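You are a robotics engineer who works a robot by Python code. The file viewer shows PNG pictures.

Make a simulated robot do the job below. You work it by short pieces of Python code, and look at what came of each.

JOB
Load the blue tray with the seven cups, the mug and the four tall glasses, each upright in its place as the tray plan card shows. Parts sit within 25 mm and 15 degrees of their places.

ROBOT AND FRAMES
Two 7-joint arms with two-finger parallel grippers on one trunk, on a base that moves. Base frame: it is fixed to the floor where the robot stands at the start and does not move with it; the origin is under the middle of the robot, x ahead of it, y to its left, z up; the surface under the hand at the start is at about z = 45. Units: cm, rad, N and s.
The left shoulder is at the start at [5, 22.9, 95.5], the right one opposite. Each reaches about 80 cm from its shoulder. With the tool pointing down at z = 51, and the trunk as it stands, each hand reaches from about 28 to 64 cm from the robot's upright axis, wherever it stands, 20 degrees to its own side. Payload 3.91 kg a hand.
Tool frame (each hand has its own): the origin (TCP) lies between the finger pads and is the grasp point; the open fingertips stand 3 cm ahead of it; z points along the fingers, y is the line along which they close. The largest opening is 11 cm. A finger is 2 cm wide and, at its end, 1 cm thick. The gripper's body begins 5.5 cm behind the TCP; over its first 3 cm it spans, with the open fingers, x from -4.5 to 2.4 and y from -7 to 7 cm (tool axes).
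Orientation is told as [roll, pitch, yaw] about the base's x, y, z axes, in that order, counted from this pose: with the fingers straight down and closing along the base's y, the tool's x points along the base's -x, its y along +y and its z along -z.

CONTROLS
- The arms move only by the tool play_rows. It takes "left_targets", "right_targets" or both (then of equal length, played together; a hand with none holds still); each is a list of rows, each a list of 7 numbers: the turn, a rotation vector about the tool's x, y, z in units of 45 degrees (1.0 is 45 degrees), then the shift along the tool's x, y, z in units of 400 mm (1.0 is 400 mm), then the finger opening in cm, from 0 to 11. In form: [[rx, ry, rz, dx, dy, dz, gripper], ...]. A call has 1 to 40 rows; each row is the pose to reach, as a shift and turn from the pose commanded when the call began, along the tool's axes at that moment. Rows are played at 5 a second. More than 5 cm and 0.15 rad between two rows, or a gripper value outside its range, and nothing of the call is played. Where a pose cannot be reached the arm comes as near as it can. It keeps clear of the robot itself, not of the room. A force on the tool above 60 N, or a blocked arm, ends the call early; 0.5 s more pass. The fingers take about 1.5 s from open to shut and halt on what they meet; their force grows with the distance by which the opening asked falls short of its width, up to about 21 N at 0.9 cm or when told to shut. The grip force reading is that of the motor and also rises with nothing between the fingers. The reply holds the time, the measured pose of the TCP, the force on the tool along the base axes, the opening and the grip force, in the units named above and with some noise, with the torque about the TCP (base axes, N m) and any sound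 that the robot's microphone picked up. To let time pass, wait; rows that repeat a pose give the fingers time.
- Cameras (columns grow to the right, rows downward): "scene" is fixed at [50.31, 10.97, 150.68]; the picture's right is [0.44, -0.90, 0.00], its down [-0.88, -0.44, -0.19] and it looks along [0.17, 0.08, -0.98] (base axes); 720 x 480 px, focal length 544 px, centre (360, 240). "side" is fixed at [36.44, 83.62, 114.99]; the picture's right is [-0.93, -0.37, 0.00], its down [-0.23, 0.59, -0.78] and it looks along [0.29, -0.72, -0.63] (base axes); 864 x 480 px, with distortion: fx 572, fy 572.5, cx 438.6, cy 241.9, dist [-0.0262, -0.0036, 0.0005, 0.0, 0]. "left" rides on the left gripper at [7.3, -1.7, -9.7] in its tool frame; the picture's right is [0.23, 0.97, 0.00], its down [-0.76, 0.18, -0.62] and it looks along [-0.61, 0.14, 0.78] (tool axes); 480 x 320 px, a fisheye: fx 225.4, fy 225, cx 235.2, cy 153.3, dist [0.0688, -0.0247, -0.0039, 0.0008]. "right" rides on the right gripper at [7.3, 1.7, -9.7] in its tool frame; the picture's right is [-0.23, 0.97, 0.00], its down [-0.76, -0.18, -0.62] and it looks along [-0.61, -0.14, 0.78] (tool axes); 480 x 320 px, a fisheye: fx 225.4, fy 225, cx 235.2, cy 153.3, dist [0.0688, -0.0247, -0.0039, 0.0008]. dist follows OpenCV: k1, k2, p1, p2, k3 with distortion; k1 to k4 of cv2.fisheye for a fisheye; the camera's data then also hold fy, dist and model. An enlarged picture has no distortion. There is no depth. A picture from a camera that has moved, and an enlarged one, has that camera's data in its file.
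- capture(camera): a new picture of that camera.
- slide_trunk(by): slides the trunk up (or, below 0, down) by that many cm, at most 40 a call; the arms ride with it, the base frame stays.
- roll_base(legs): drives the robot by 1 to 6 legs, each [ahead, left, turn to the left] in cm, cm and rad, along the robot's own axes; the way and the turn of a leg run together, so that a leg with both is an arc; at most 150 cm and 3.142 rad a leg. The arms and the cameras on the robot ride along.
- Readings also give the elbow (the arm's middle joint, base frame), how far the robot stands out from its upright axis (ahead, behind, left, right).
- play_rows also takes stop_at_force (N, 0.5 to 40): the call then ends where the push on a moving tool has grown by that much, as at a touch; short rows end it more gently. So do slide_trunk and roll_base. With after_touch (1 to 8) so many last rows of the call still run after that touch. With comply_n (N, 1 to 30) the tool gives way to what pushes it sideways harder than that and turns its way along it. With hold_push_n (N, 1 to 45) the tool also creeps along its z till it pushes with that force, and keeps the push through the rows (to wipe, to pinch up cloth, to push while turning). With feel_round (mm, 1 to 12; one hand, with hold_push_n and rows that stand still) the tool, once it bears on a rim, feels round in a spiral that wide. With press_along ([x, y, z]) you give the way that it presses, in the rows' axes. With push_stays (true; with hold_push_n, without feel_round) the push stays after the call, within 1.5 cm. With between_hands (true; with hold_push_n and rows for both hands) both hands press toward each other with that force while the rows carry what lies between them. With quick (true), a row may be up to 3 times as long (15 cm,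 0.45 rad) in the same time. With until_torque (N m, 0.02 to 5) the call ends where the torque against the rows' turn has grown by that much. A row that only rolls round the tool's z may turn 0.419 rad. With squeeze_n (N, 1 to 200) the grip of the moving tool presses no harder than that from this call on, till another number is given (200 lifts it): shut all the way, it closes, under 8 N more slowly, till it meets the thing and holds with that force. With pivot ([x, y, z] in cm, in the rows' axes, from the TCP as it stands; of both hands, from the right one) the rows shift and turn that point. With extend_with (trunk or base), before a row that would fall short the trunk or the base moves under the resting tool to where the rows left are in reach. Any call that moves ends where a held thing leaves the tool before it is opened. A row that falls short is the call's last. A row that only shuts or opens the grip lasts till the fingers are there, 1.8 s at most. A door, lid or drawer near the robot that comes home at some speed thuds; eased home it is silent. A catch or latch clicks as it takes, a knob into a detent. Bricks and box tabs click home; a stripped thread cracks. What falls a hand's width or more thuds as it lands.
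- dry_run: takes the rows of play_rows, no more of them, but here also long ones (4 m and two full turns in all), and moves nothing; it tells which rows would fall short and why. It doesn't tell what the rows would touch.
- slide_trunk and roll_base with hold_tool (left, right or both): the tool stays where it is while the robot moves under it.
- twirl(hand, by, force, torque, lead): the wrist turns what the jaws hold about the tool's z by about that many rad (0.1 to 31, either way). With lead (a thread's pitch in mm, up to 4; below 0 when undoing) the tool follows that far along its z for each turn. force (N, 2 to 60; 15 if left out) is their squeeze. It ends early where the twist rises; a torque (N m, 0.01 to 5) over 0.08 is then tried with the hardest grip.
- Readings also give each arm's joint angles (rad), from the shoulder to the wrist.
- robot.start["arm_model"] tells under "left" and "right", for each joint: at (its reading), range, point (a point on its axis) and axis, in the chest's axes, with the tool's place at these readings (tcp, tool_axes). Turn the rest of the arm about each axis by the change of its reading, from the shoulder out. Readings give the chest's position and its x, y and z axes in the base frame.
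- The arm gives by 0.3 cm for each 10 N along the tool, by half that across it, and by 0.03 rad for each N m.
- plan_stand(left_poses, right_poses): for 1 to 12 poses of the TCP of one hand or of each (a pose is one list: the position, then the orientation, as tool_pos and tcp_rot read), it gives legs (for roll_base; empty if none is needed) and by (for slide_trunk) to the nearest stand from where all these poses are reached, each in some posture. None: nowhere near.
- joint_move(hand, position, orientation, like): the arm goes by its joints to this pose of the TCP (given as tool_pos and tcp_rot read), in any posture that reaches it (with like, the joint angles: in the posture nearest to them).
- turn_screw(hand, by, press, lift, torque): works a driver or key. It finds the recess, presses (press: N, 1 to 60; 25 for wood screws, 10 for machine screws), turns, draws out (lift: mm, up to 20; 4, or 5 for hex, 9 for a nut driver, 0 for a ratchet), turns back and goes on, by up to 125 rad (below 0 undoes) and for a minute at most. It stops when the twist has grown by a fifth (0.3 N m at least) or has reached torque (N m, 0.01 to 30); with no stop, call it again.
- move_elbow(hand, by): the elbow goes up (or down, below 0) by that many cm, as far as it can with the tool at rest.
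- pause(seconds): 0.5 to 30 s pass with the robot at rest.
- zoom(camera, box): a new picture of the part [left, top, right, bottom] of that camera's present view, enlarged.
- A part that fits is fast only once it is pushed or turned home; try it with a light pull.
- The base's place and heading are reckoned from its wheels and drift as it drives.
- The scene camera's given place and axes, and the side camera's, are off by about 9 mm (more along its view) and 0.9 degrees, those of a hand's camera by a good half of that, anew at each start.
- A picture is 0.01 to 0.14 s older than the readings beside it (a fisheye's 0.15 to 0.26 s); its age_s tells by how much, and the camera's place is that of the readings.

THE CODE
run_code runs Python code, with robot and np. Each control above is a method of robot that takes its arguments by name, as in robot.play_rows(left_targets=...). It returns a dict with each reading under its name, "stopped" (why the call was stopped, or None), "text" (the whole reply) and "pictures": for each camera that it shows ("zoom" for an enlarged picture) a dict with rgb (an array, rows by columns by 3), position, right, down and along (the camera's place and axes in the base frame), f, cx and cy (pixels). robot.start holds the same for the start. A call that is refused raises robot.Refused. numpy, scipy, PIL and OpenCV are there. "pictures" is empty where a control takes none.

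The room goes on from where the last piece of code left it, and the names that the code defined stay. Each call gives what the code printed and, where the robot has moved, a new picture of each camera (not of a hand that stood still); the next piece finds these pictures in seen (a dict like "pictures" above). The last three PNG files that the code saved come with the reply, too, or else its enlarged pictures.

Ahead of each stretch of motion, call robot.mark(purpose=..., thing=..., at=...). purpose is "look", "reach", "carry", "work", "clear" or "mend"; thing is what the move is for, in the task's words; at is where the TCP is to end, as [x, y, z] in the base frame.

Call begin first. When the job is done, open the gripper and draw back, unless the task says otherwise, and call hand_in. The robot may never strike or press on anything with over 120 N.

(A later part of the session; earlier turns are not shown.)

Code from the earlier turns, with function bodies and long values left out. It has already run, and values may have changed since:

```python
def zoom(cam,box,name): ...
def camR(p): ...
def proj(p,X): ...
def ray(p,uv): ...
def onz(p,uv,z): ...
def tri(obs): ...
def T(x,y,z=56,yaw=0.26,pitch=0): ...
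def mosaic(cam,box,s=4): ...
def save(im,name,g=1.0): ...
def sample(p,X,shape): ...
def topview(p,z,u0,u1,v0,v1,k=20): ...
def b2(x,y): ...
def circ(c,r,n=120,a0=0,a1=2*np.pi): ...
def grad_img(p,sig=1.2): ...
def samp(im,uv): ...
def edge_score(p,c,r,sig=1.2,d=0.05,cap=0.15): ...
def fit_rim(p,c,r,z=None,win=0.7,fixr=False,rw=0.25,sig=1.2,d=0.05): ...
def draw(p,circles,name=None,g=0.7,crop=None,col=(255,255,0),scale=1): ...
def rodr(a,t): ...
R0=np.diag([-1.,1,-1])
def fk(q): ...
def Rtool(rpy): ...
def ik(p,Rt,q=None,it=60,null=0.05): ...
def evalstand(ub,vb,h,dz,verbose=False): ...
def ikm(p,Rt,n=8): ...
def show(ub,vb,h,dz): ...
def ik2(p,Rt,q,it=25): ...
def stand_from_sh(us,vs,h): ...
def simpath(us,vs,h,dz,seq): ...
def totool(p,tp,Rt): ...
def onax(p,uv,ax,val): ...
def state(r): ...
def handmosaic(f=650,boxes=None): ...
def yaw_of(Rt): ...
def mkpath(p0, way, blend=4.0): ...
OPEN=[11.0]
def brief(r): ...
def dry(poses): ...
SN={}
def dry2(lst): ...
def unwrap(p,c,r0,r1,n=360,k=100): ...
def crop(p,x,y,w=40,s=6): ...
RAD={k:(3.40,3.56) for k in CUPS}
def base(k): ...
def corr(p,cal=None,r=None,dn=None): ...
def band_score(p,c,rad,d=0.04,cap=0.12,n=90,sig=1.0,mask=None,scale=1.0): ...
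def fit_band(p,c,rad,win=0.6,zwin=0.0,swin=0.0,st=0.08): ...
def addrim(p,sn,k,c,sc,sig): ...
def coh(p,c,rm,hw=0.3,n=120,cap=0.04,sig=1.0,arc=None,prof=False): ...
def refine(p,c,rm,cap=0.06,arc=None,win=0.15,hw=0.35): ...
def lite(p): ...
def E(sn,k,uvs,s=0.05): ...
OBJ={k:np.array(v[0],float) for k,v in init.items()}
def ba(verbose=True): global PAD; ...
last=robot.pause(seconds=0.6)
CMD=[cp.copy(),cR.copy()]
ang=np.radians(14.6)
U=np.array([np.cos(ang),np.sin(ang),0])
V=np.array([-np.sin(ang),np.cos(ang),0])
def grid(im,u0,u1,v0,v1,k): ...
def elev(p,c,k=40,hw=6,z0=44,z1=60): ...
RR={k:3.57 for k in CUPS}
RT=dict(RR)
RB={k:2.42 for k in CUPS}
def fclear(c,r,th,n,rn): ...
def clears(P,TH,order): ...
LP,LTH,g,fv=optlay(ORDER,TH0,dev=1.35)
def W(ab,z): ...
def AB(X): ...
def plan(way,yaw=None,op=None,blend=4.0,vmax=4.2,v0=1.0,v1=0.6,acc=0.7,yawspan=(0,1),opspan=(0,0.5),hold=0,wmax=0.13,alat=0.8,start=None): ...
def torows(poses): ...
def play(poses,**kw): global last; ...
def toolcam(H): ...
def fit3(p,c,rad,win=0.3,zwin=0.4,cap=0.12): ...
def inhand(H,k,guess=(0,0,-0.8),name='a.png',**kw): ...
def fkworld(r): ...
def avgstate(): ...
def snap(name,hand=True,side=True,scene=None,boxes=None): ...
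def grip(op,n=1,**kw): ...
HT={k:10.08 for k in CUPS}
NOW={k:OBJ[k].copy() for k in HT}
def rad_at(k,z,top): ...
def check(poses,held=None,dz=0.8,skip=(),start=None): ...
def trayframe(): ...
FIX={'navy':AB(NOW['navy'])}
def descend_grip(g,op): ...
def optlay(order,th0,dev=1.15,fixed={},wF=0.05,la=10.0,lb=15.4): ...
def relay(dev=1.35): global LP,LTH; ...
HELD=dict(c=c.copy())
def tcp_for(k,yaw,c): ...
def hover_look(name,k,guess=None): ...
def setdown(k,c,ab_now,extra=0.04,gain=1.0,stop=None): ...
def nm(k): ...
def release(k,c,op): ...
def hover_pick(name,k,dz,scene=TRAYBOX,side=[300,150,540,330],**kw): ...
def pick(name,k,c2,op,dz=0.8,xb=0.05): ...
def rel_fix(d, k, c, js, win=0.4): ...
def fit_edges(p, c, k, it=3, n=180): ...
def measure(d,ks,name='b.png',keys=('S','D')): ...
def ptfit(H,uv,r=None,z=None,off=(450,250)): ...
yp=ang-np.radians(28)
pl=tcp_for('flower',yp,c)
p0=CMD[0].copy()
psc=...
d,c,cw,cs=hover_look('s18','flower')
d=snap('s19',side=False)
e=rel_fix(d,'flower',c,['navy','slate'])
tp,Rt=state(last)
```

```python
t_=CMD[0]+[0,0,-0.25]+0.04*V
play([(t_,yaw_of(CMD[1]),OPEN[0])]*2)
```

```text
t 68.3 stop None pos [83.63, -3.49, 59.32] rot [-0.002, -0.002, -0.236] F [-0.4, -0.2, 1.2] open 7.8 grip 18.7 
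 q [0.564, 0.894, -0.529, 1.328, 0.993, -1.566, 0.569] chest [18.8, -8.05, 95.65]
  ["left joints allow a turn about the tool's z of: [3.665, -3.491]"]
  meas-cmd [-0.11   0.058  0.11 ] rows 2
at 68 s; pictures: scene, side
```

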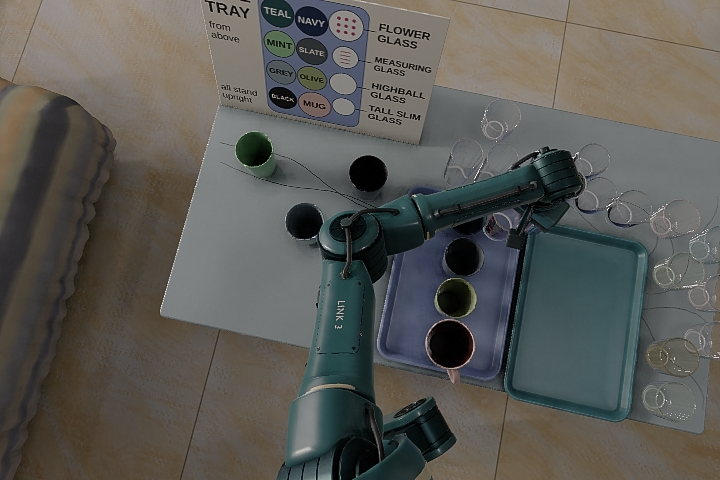

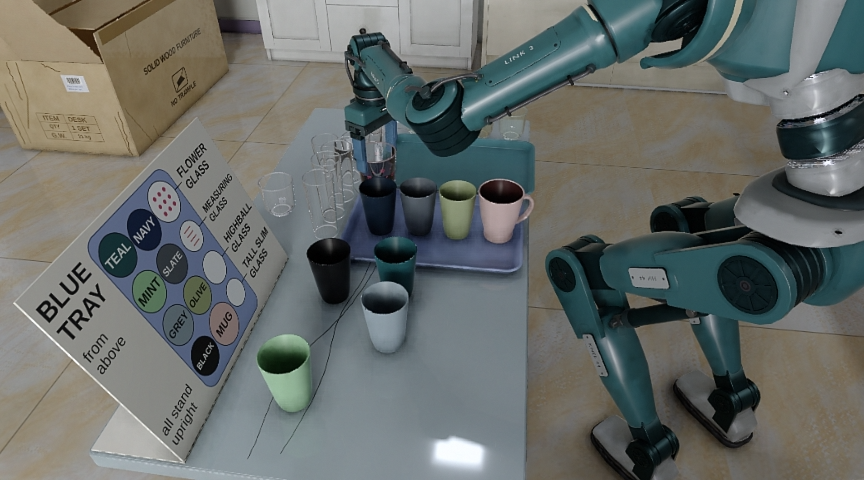

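```python
release('flower',c,8.8)
g=NOW['meas']+[0,0,0.8]; yg=ang-np.radians(60)
ps=plan([CMD[0]+[0,0,4.8],g+[0,0,4.4]],yaw=yg,yawspan=(0.25,1),op=7.8,opspan=(0.35,0.8),blend=[2.0],hold=2); check(ps); dry(ps)
robot.mark(purpose='reach',thing='measuring glass',at=[float(x) for x in g])
play(ps)
RAD['meas']=(2.64,2.87)
d,c2=hover_pick('s20','meas',0.8,cap=0.05); measure(d,['navy','flower'])
```

```text
t 68.9 stop None pos [83.58, -3.47, 59.02] rot [-0.002, 0.0, -0.236] F [-0.1, -0.1, -0.3] open 8.79 grip 0.1 
 q [0.562, 0.892, -0.529, 1.325, 0.991, -1.562, 0.567] chest [18.81, -8.04, 95.64]
  ["left joints allow a turn about the tool's z of: [3.665, -3.491]"]
  meas-cmd [-0.16   0.078 -0.19 ] rows 1
rows 13 clear {'Fnavy': 1.06, 'Fflower': 0.38}
13 every row is in reach
t 71.6 stop None pos [89.44, 8.48, 63.55] rot [0.0, -0.004, -0.796] F [-0.9, -0.1, 0.4] open 7.8 grip 0.0 
 q [0.604, 1.087, -0.489, 1.115, 1.145, -1.543, -0.307] chest [18.81, -8.05, 95.64]
  ["left joints allow a turn about the tool's z of: [2.618, -4.189]"]
  meas-cmd [-0.212 -0.008  0.018] rows 13
rim in hand (fwd,left,up) [ 0.224  0.111 -5.133] 0.69
expected [ 0.061  0.078 -5.209] at known height [ 0.263  0.121 -5.209] world [89.824  8.374 58.332] map [89.652  8.488 58.332]
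navy [array([-0.6 , 10.67]), array([-0.44, 10.71])] want [-0.602 10.673]
flower [array([ 7.06, 12.48]), array([ 7.13, 12.47])] want [ 7.02 12.45]
at 72 s; pictures: scene, left, side, a.png, b.png
```

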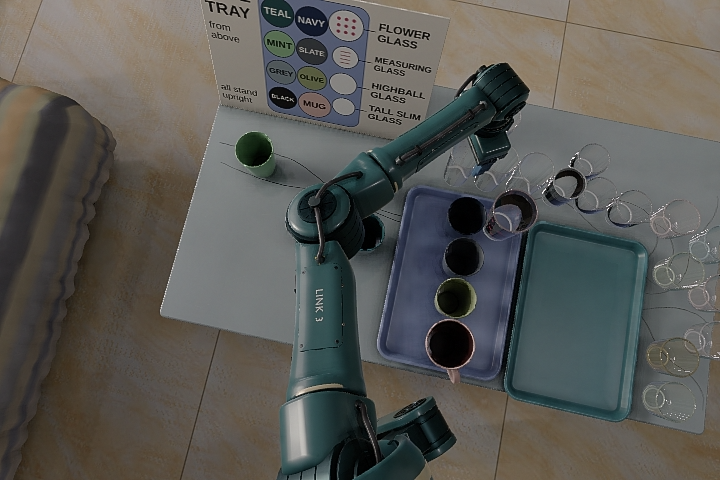

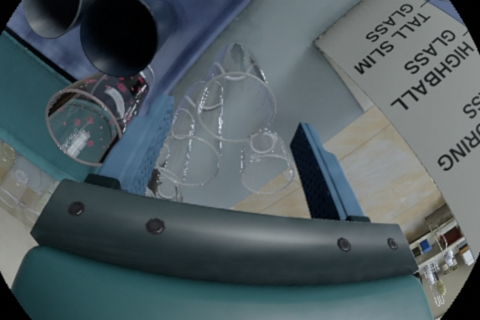

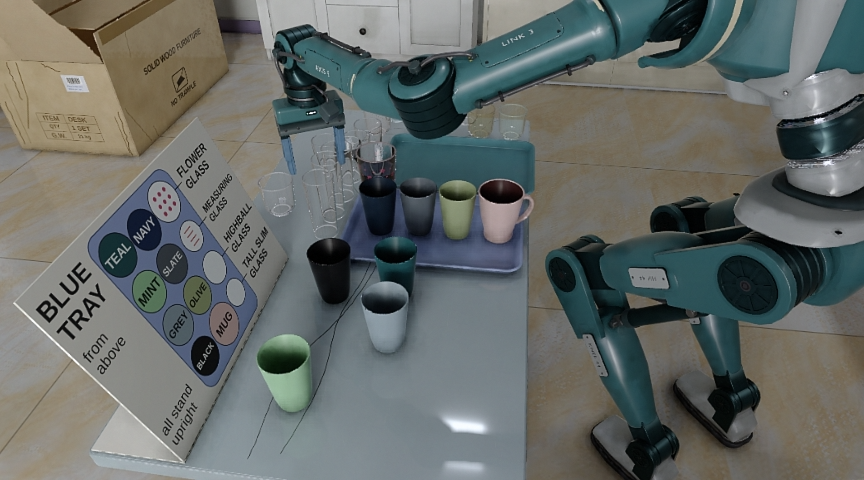

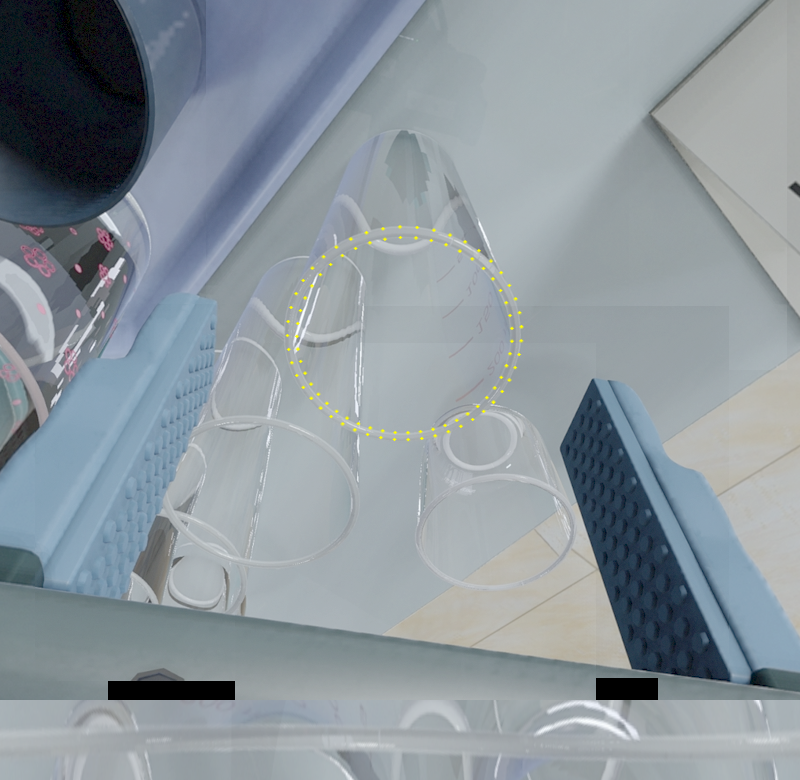

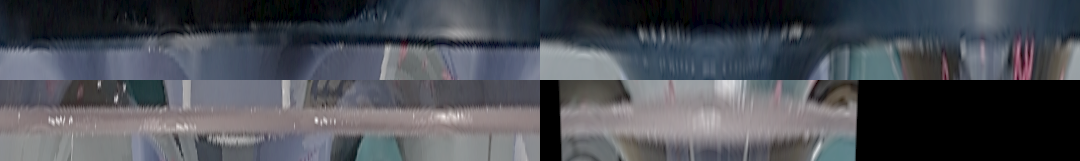

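```python
FIX['flower']=np.array([7.06,12.48]); NOW['flower']=W(FIX['flower'],58.52)
c=pick('s21','meas',np.array([0.24,0.10,-5.19]),4.75,xb=0.03); relay()
RT['meas']=2.88
yp=ang-np.radians(10); pl=tcp_for('meas',yp,c); print(pl)
p0=CMD[0].copy()
psc=plan([p0+[0,0,4.5]+0.5*V,p0+[0,0,13.2]-7*U,W((1.5,5.5),72.3),pl+[0,0,13]-0.9*V-0.6*U,pl+[0,0,1.5]],yaw=yp,yawspan=(0.15,0.75),blend=[2,4.5,4,3.5],hold=2,v0=0.6); check(psc,'meas'); dry(psc)
```

```text
t 73.5 stop None pos [89.76, 8.66, 59.09] rot [0.001, -0.003, -0.796] F [0.3, -0.1, 0.1] open 5.71 grip 21.0 
 q [0.593, 1.018, -0.51, 1.002, 1.107, -1.454, -0.358] chest [18.81, -8.05, 95.64]
  ["left joints allow a turn about the tool's z of: [2.618, -3.491]"]
  meas-cmd [-0.144  0.218 -0.052] rows 6
rim in hand (fwd,left,up) [ 0.058 -0.054 -0.749] 0.7
navy [-0.6  10.67] dev 1.04 0 fixed
slate [0.19 3.17] dev 0.95 0 fixed
olive [ 0.11 -4.32] dev 0.73 0 fixed
mug [  0.38 -12.4 ] dev 0.36 0 fixed
flower [ 7.06 12.48] dev 0.23 0 fixed
meas [7.04 5.04] dev 0.88 0 
g4 [ 7.08 -2.65] dev 0.91 60 
g3 [ 7.4  -9.46] dev 1.22 0 
black [ -7.58 -10.55] dev 1.3 90 
grey [-7.58 -2.87] dev 0.88 39 
mint [-7.58  4.82] dev 0.55 40 
teal [-7.58 12.98] dev 0.7 40 
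{'meas-slate': 0.64, 'meas-flower': 0.56, 'g4-olive': 0.38, 'Fg4-olive': 0.63, 'Fg4-meas': 0.59, 'g3-mug': 0.46, 'g3-g4': 0.62, 'black-mug': 0.33, 'grey-olive': 0.69, 'grey-black': 0.54, 'Fmint-navy': 0.57, 'mint-grey': 0.55, 'teal-navy': 0.21}
[76.422 -5.212 59.379]
rows 22 clear {'navy': -0.08, 'flower': 0.65, 'g3': 0.43, 'Fg3': 1.5, 'tray': 0.3, 'slate': 0.56}
22 every row is in reach
at 74 s; pictures: scene, left, side, a.png
```

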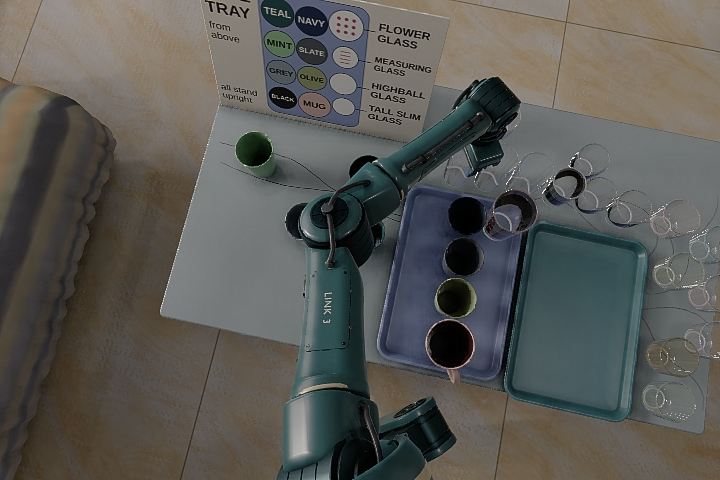

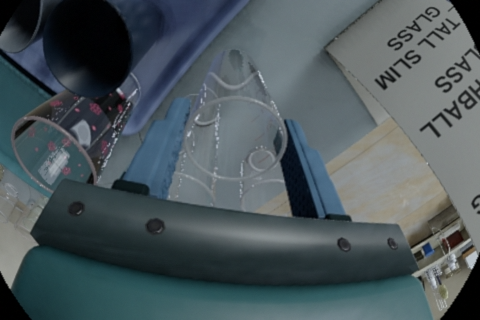

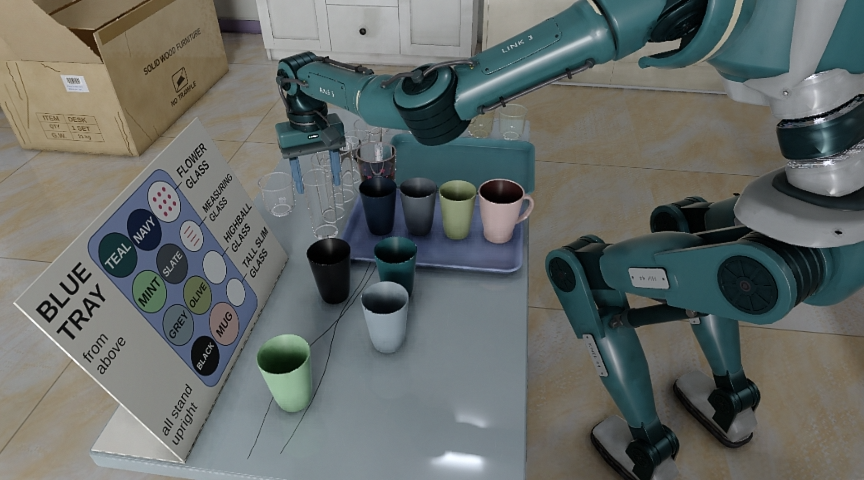

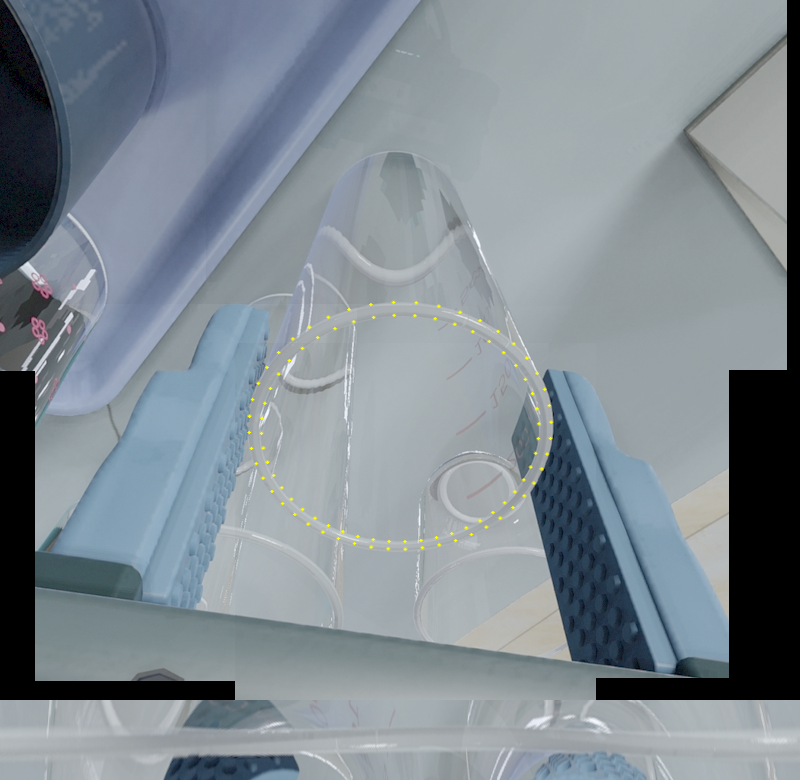

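```python
def check(poses,held=None,dz=0.8,skip=(),start=None):
    P=np.array([np.r_[CMD[0],yaw_of(CMD[1]),OPEN[0]]]+[np.r_[p,y,o] for p,y,o in poses]+[np.r_[poses[-1][0],poses[-1][1],poses[-1][2]]]*3)
    t=np.arange(0,len(P)-1,0.1); Q=np.stack([np.interp(t,np.arange(len(P)),P[:,i]) for i in range(5)],1)
    Ql=Q.copy()
    for i in range(1,len(Q)): Ql[i]=Ql[i-1]+(Q[i]-Ql[i-1])*0.1/1.0
    out={}; mid={}
    def put(k,cl,q):
        out[k]=min(out.get(k,9),cl)
        if np.linalg.norm(q[:3]-P[0,:3])>6 and np.linalg.norm(q[:3]-P[-1,:3])>5: mid[k]=min(mid.get(k,9),cl)
    for q in np.vstack([Q,Ql]):
        for k,c in NOW.items():
            if k==held or k in skip: continue
            d=np.linalg.norm(q[:2]-c[:2])
            if d>14: continue
            if held:
                top=q[2]-dz; bot=top-HT[held]
                if bot>c[2]+0.1: cl=np.hypot(bot-c[2]-0.1,max(0,d-RB[held]-0.25-RT[k]))
                else:
                    z=min(top,c[2]); cl=d-rad_at(held,z,top)-rad_at(k,z,c[2])
                put(k,cl,q)
            e=np.array([-np.sin(q[3]),np.cos(q[3])]); tt=np.array([e[1],-e[0]]); dd=c[:2]-q[:2]
            x,y=abs(dd@e),abs(dd@tt); tip=q[2]-3
            th=1.12 if tip>c[2]-2.6 else 1.7
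            cl=np.hypot(max(q[4]/2-x,0,x-q[4]/2-th),max(y-1,0))-RT[k]
            put('F'+k,cl if tip<c[2]+0.1 else np.hypot(max(cl,0),tip-c[2]-0.1),q)
        if held:
            a,b=AB(q[:3]); bot=q[2]-dz-HT[held]; ins=min(11.7-abs(a),17.3-abs(b))
            cl=ins-1.75-RB[held] if ins>0 else -ins-RB[held]-0.2
            put('tray',cl if bot<47.15 else np.hypot(max(cl,0),bot-47.15),q)
    print('rows',len(poses),'clear',{k:round(float(v),2) for k,v in out.items() if v<2.0},'midway',{k:round(float(v),2) for k,v in mid.items() if v<2.0})
    return min([v for k,v in out.items() if k!='tray']+[9]),min([v for k,v in mid.items() if k!='tray']+[9])
psc=plan([p0+[0,0,16.3]+1.3*V-0.8*U,pl+[0,0,16]-0.9*V-1.5*U,pl+[0,0,1.5]],yaw=yp,yawspan=(0.15,0.75),blend=[5,5],hold=2,v0=0.6); m=check(psc,'meas'); dry(psc)
if m[0]>0.35 and m[1]>0.7:
    robot.mark(purpose='carry',thing='measuring glass',at=[float(x) for x in pl])
    play(psc); d,c,cw,cs=hover_look('s22','meas'); e=rel_fix(d,'meas',c,['slate','flower'])
```

```text
rows 24 clear {'flower': 0.65, 'g3': 0.43, 'Fg3': 1.5, 'tray': 0.3, 'slate': 0.56} midway {'flower': 1.13, 'g3': 0.91, 'slate': 0.73}
24 every row is in reach
t 78.4 stop None pos [76.27, -5.21, 60.96] rot [0.003, 0.0, 0.076] F [-0.3, -0.2, -1.9] open 5.71 grip 20.8 
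 q [0.543, 1.059, -0.719, 1.681, 1.127, -1.518, 1.19] chest [18.82, -8.04, 95.66]
  ["left joints allow a turn about the tool's z of: [4.189, -2.269]"]
  meas-cmd [-0.152  0.002  0.081] rows 24
rim in hand (fwd,left,up) [ 0.09  -0.044 -0.796] 0.65
rim by reading [76.363 -5.244 60.164] [6.989 4.927] by side cam [6.771 4.929] want [7.036 5.039]
 via slate hand is off by (a,b) [-0.142  0.027] 0.83
 via flower hand is off by (a,b) [-0.287  0.111] 0.39
at 78 s; pictures: scene, left, side, a.png, c.png, b.png
```

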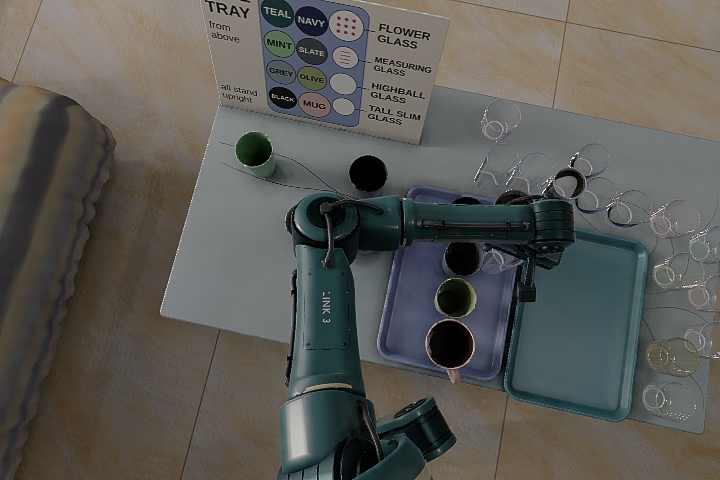

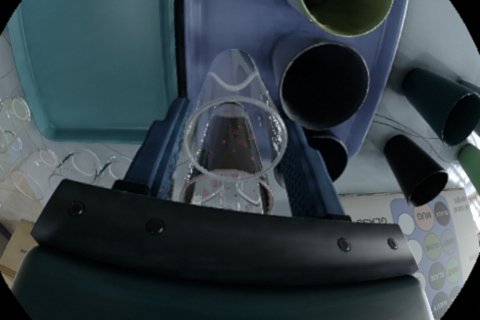

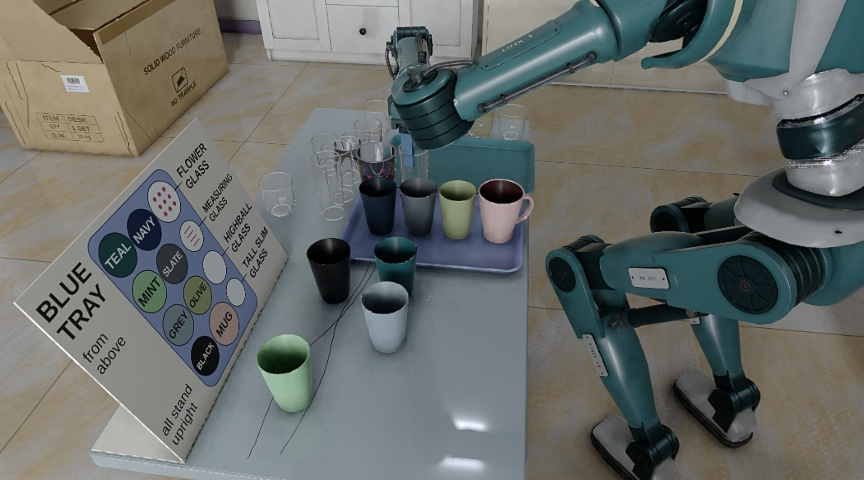

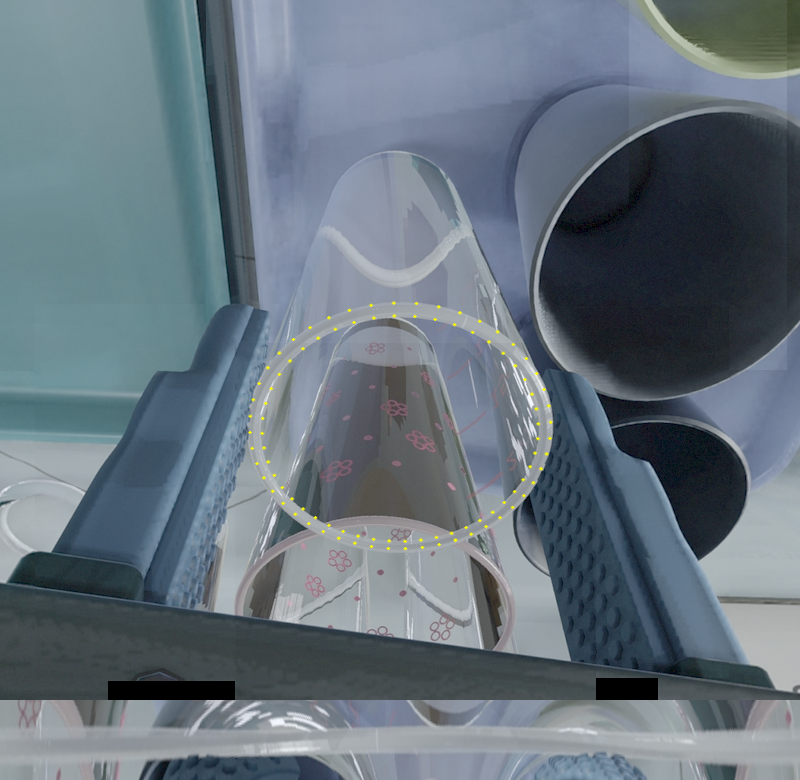

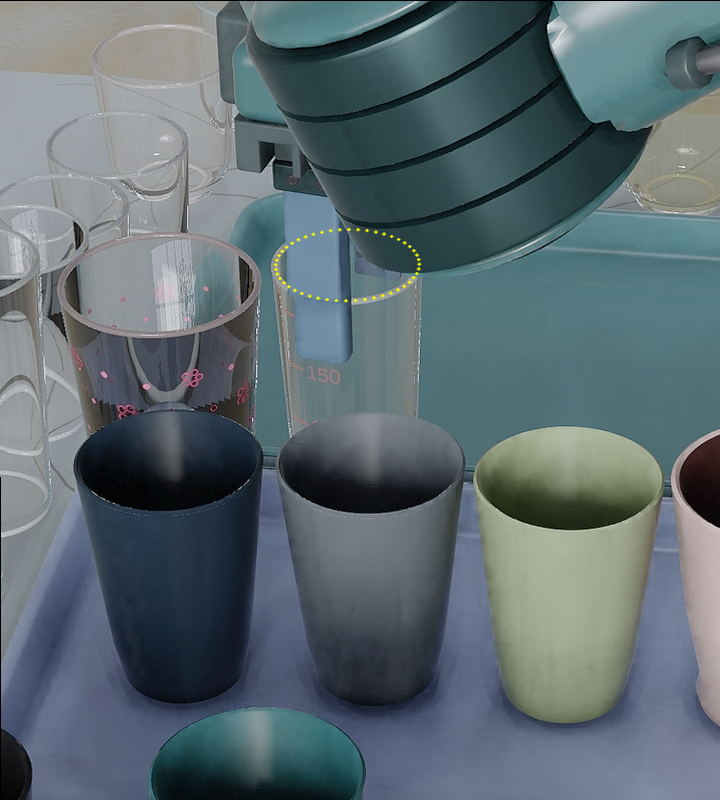

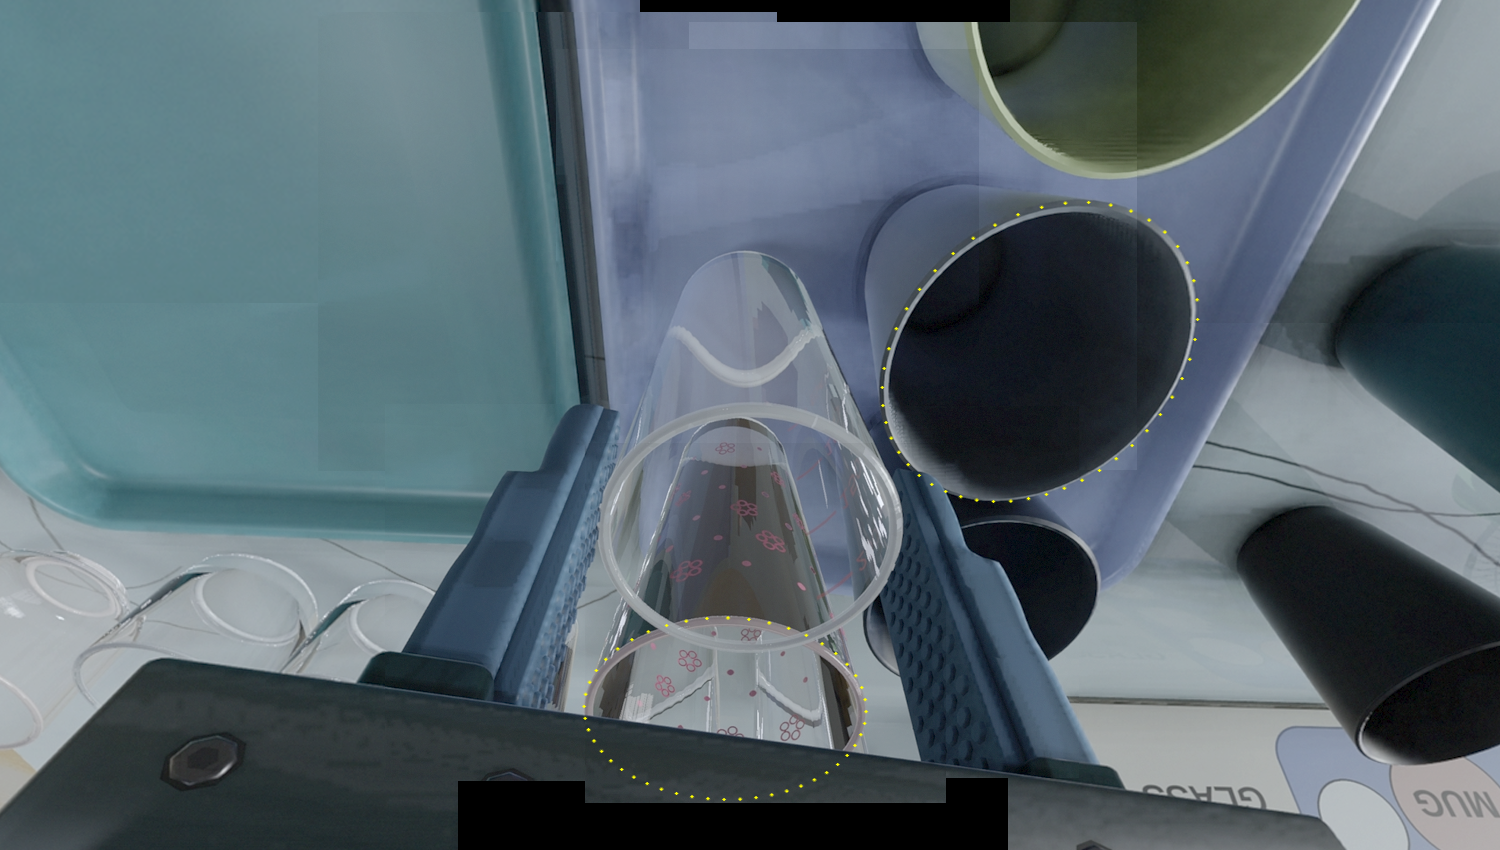

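```python
setdown('meas',c,(6.81,4.97),extra=0.14,gain=0.9)
```

```text
t 79.7 stop None pos [76.46, -5.23, 59.37] rot [0.005, -0.001, 0.076] F [-0.1, -0.4, 3.3] open 5.71 grip 21.0 
 q [0.534, 1.035, -0.731, 1.642, 1.105, -1.492, 1.176] chest [18.8, -8.05, 95.66]
  ["left joints allow a turn about the tool's z of: [4.189, -3.142]"]
  meas-cmd [-0.073  0.164  0.165] rows 6
rim by reading [7.055 5.106] 58.57370295105495
at 80 s; pictures: scene, left, side
```

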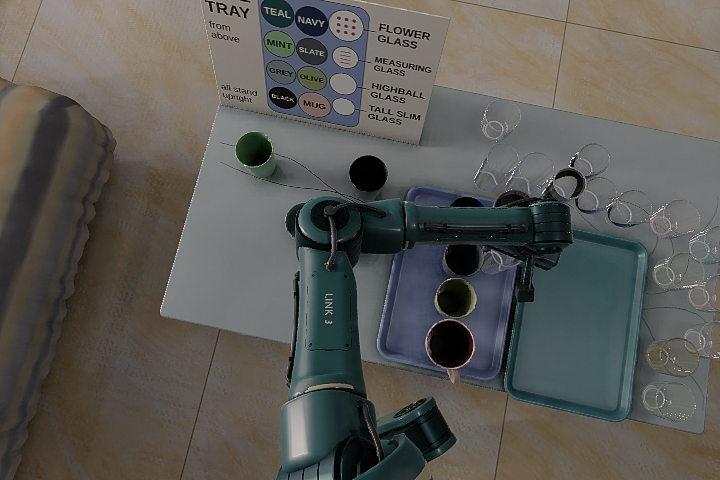

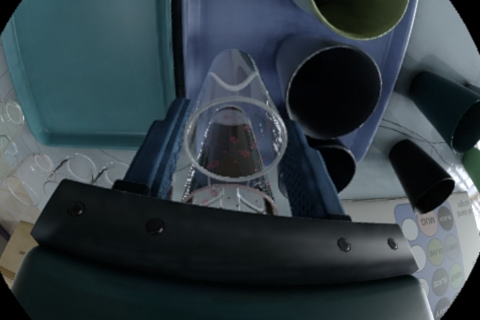

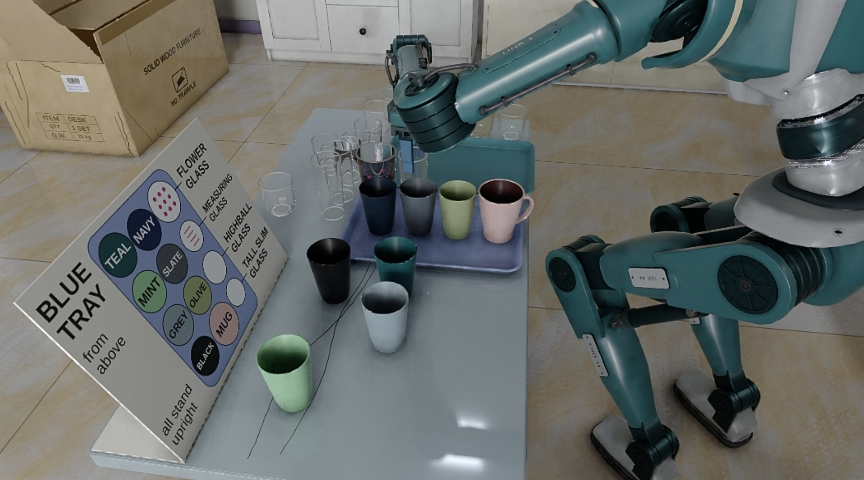

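```python
release('meas',c,6.7)
g=NOW['g4']+[0,0,1.2]; yg=ang-np.radians(62)
ps=plan([CMD[0]+[0,0,5.0],g+[0,0,5.0]],yaw=yg,yawspan=(0.25,1),op=8.3,opspan=(0.3,0.8),blend=[2.0],hold=2); m=check(ps); dry(ps)
check(ps+plan([g],start=ps[-1]))
robot.mark(purpose='reach',thing='highball glass',at=[float(x) for x in g])
play(ps)
RAD['g4']=(3.0,3.23)
d,c2=hover_pick('s23','g4',1.2,cap=0.05,scene=[385,150,560,385]); measure(d,['slate','flower','meas'])
```

```text
t 80.7 stop None pos [76.47, -5.22, 59.37] rot [0.008, -0.001, 0.077] F [-0.7, -0.3, 0.9] open 6.74 grip 0.0 
 q [0.534, 1.037, -0.731, 1.644, 1.105, -1.492, 1.176] chest [18.81, -8.05, 95.66]
  ["left joints allow a turn about the tool's z of: [4.189, -3.142]"]
  meas-cmd [-0.063  0.174  0.165] rows 1
rows 15 clear {'Fnavy': 1.8, 'Fslate': 0.65, 'Fflower': 1.88, 'Fmeas': 0.34, 'Fg3': 1.78} midway {'Fflower': 1.93, 'Fg3': 1.94}
15 every row is in reach
rows 19 clear {'Fnavy': 1.8, 'Fslate': 0.65, 'Fflower': 1.86, 'Fmeas': 0.34, 'Fg4': 0.9, 'Fg3': 1.78} midway {'Fflower': 1.88, 'Fg3': 1.78}
t 83.8 stop None pos [92.92, -3.87, 63.19] rot [-0.002, 0.002, -0.832] F [-0.7, 0.0, -0.5] open 8.24 grip 0.1 
 q [1.031, 0.777, -0.829, 0.744, 1.07, -1.515, -0.307] chest [18.81, -8.04, 95.66]
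  ["left joints allow a turn about the tool's z of: [2.618, -3.316]"]
  meas-cmd [-0.158  0.113 -0.072] rows 15
rim in hand (fwd,left,up) [ 0.45   0.023 -6.237] 0.67
expected [ 0.101  0.026 -6.164] at known height [ 0.414  0.014 -6.164] world [93.28  -4.222 57.062] map [93.078 -3.983 57.062]
slate [array([0.08, 3.19]), array([0.35, 3.13])] want [0.191 3.175]
flower [array([ 7.06, 12.48]), array([ 7.14, 12.47])] want [ 7.06 12.48]
meas [array([6.93, 5.12]), array([7.  , 5.09])] want [7.036 5.039]
at 84 s; pictures: scene, left, side, a.png, b.png
```

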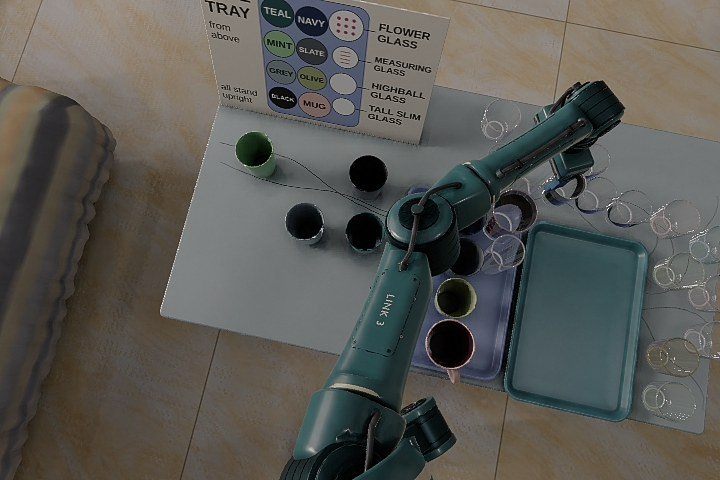

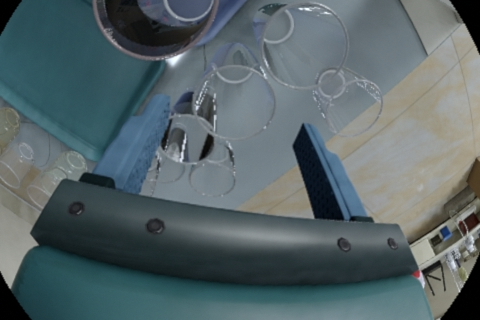

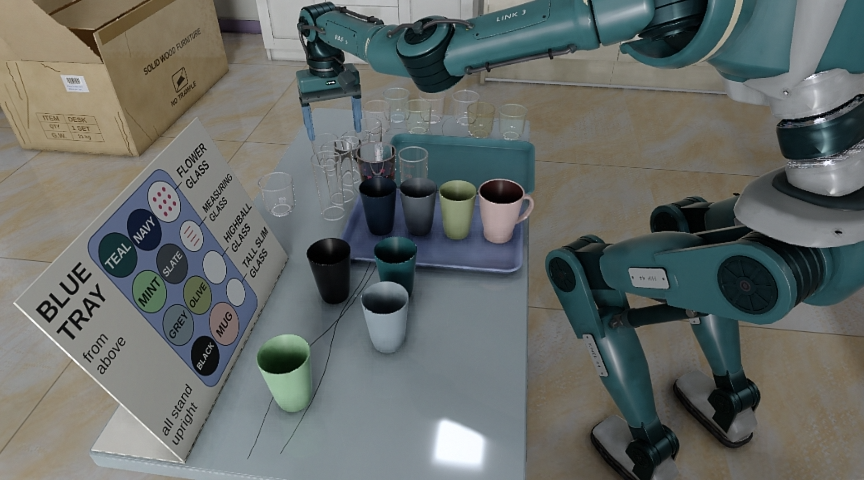

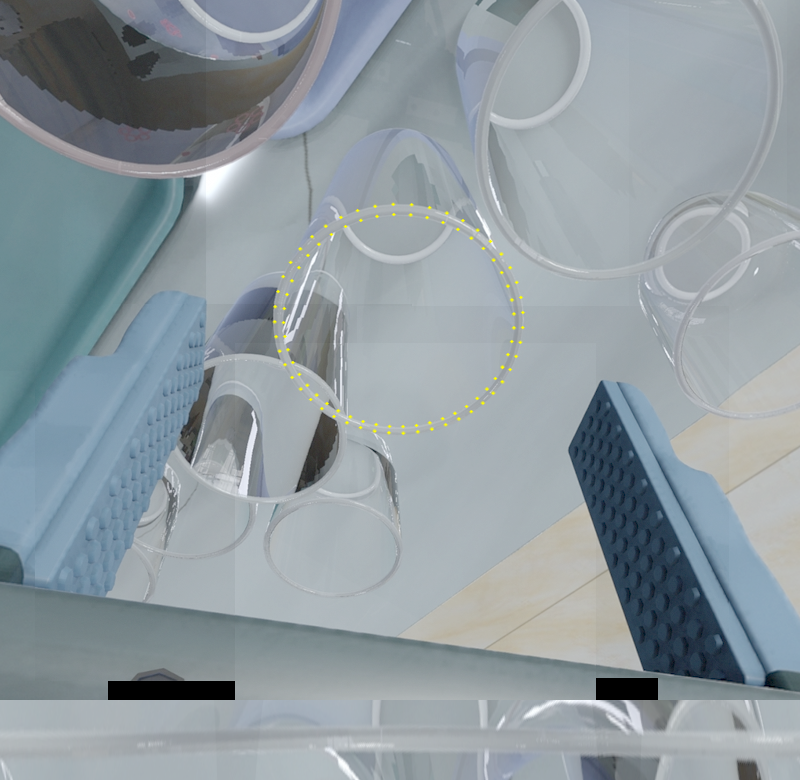

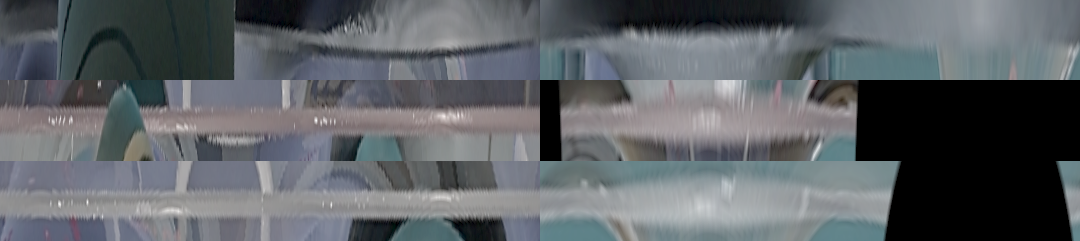

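```python
FIX['meas']=np.array([6.93,5.11]); NOW['meas']=W(FIX['meas'],58.62)
sh=np.array([0.15,-0.2,0]); NOW['g3']=OBJ['g3']+sh; NOW['g4']=OBJ['g4']+sh; NOW['g5']=np.array([94.8,-11.4,54.1])
t_=robot.dry_run(left_targets=torows(plan([CMD[0]+[0.3,-0.3,-5.1]])))['text']; print(t_)
assert 'every row' in t_
c=pick('s24','g4',np.array([0.41,0.015,-6.2]),5.45,dz=1.2,xb=0.05); relay()
for b_ in (-2.65,-2.8,-2.95):
    for th in (54,58,62,66):
        cc=np.array([7.08,b_]); t=np.radians(th); e_=np.array([np.cos(t),np.sin(t)]); o=[]
        for j,thick in (('olive',1.12),('meas',1.7),('slate',1.12)):
            dd=FIX[j]-cc; x,y=abs(dd@e_),abs(dd@[-e_[1],e_[0]]); o.append(np.hypot(max(x-3.65-thick,0),max(y-1,0))-RT[j])
        print(b_,th,np.round(o,2),round(np.linalg.norm(FIX['olive']-cc)-3.57-3.17,2))
```

```text
every row is in reach
t 85.8 stop None pos [93.14, -4.19, 58.19] rot [0.001, 0.002, -0.831] F [-0.3, -0.4, 0.4] open 6.32 grip 18.5 
 q [1.023, 0.674, -0.833, 0.529, 1.044, -1.388, -0.398] chest [18.81, -8.05, 95.66]
  ["left joints allow a turn about the tool's z of: [2.618, -3.491]"]
  meas-cmd [-0.228  0.016 -0.072] rows 6
rim in hand (fwd,left,up) [ 0.092 -0.011 -1.274] 0.73
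navy [-0.6  10.67] dev 1.04 0 fixed
slate [0.19 3.17] dev 0.95 0 fixed
olive [ 0.11 -4.32] dev 0.73 0 fixed
mug [  0.38 -12.4 ] dev 0.36 0 fixed
flower [ 7.06 12.48] dev 0.23 0 fixed
meas [6.93 5.11] dev 0.98 0 fixed
g4 [ 7.08 -2.56] dev 1.0 61 
g3 [ 7.4 -9.4] dev 1.28 0 
black [ -7.58 -10.54] dev 1.31 90 
grey [-7.58 -2.86] dev 0.89 39 
mint [-7.58  4.83] dev 0.55 40 
teal [-7.58 12.98] dev 0.7 40 
{'g4-olive': 0.4, 'Fg4-olive': 0.65, 'Fg4-meas': 0.61, 'g3-mug': 0.48, 'g3-g4': 0.65, 'black-mug': 0.33, 'grey-olive': 0.69, 'grey-black': 0.54, 'Fmint-navy': 0.56, 'mint-grey': 0.55, 'teal-navy': 0.21}
-2.65 54 [0.15 0.9  4.43] 0.43
-2.65 58 [0.47 0.56 4.36] 0.43
-2.65 62 [0.8  0.24 4.25] 0.43
-2.65 66 [ 1.12 -0.04  4.09] 0.43
-2.8 54 [0.22 1.01 4.51] 0.39
-2.8 58 [0.54 0.68 4.44] 0.39
-2.8 62 [0.87 0.37 4.32] 0.39
-2.8 66 [1.18 0.09 4.15] 0.39
-2.95 54 [0.29 1.13 4.6 ] 0.36
-2.95 58 [0.62 0.8  4.52] 0.36
-2.95 62 [0.94 0.49 4.39] 0.36
-2.95 66 [1.24 0.23 4.21] 0.36
at 86 s; pictures: scene, left, side, a.png
```

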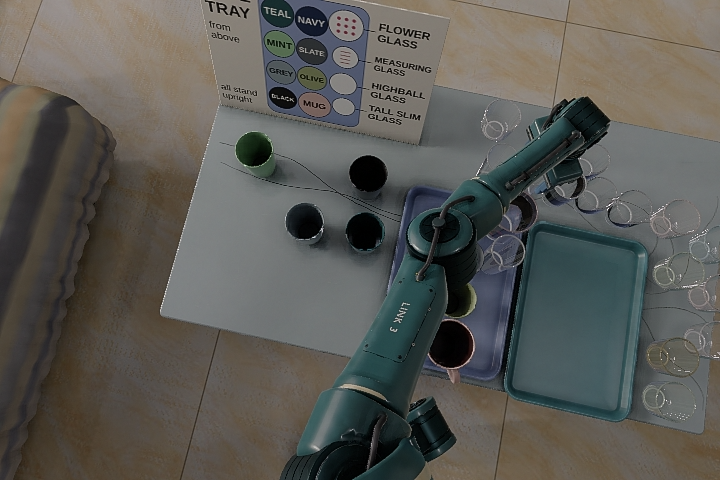

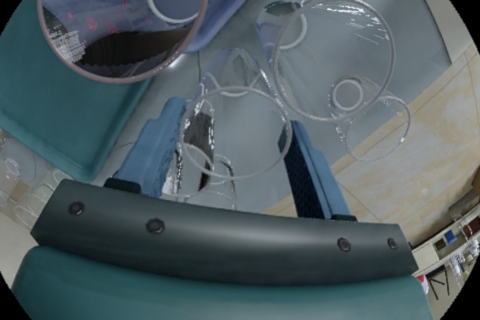

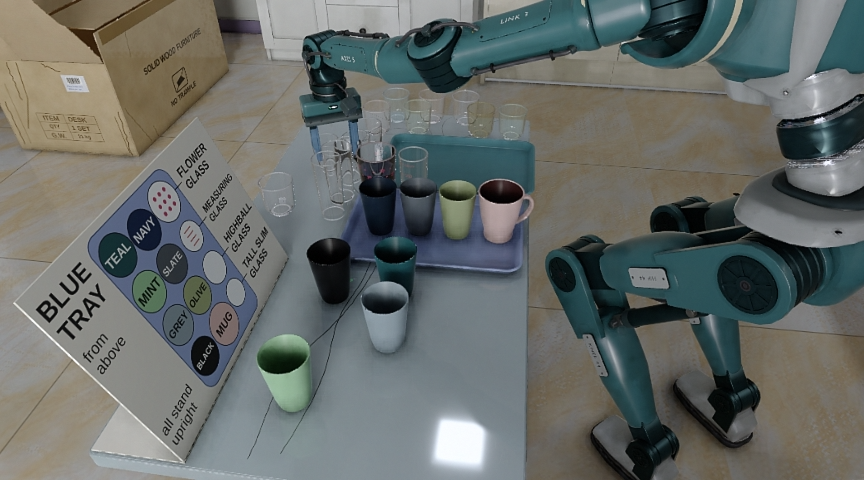

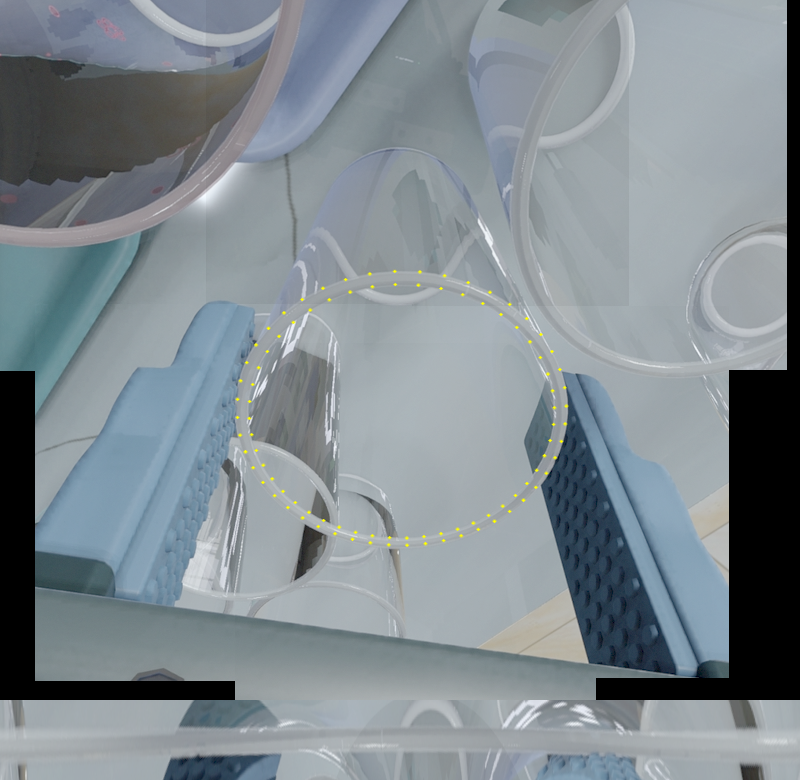

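```python
RT['g4']=3.21; RR['g4']=3.17; LP['g4']=np.array([7.05,-2.78]); c[2]=-1.22; c[0]=0.06; HELD['c']=c.copy()
yp=ang+np.radians(58.5-180); pl=tcp_for('g4',yp,c); print(pl)
p0=CMD[0].copy(); NOW['g4']=p0+[0,0,-1.2]
Ht=toolcam(SN['s24']['H']); print('g3 rel',ptfit(SN['s24']['H'],[(519,200),(715,372),(565,325),(560,70)],z=0.25,r=None))
psc=plan([p0+[0,0,16.5]-0.6*V-1.6*U,pl+[0,0,16.3]-1.8*V-1.8*U,pl+[0,0,1.5]],yaw=yp,yawspan=(0.2,0.75),blend=[5,5.5],hold=2,v0=0.6); m=check(psc,'g4',dz=1.2); dry(psc)
```

```text
[68.948 -7.191 58.57 ]
g3 rel (array([ 33973.387, -27078.938,  43449.494]), array([-0.447,  0.585, -0.878,  0.74 ]))
rows 25 clear {'flower': 0.85, 'g3': 0.47, 'Fg3': 1.86, 'g5': 0.54, 'tray': -0.01, 'meas': 1.76, 'Fmeas': 1.35, 'olive': 0.3, 'Folive': 1.65} midway {'flower': 0.85, 'g3': 0.73, 'g5': 0.54, 'olive': 0.82}
25 every row is in reach
at 86 s; pictures: scene, side
```

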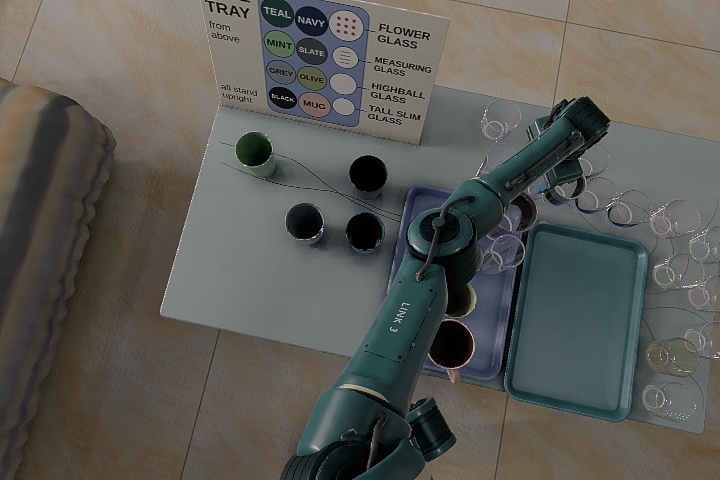

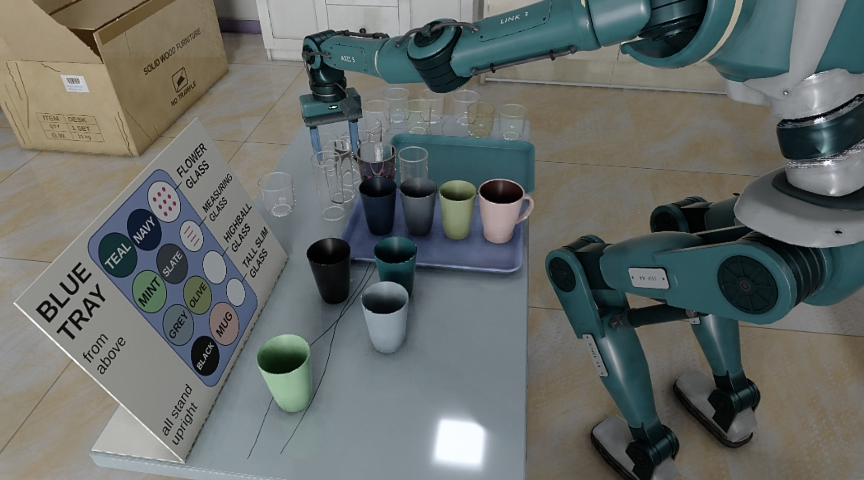

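```python
psc=plan([p0+[0,0,17.3]-0.3*V-0.7*U,pl+[0,0,16.5]-1.9*V-1.8*U,pl+[0,0,1.5]-0.22*V],yaw=yp,yawspan=(0.2,0.75),blend=[4.5,5.5],hold=2,v0=0.6); m=check(psc,'g4',dz=1.2); dry(psc)
if m[0]>0.35 and m[1]>0.55:
    robot.mark(purpose='carry',thing='highball glass',at=[float(x) for x in pl])
    play(psc); d,c,cw,cs=hover_look('s25','g4'); e=rel_fix(d,'g4',c,['olive','meas','mug'])
```

```text
rows 26 clear {'flower': 1.83, 'g3': 0.47, 'Fg3': 1.89, 'g5': 0.7, 'tray': -0.22, 'meas': 1.77, 'Fmeas': 1.42, 'olive': 0.52, 'Folive': 1.74} midway {'flower': 1.83, 'g3': 0.59, 'g5': 0.7, 'olive': 1.0}
26 every row is in reach
t 91.1 stop None pos [68.98, -7.36, 59.96] rot [0.002, 0.004, -1.866] F [-0.2, 1.0, -2.0] open 6.31 grip 19.0 
 q [0.609, 1.114, -0.951, 1.92, 1.119, -1.449, -0.473] chest [18.83, -8.05, 95.36]
  ["left joints allow a turn about the tool's z of: [2.443, -4.014]"]
  meas-cmd [-0.024  0.044 -0.11 ] rows 26
rim in hand (fwd,left,up) [ 0.079 -0.032 -1.22 ] 0.68
rim by reading [68.93  -7.423 58.74 ] [ 7.224 -2.815] by side cam [ 7.391 -2.889] want [ 7.05 -2.78]
 via olive hand is off by (a,b) [-0.017 -0.11 ] 0.71
 via meas hand is off by (a,b) [-0.024 -0.044] 0.76
 via mug hand is off by (a,b) [-0.005 -0.217] 0.92
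at 91 s; pictures: scene, left, side, a.png, c.png, b.png
```

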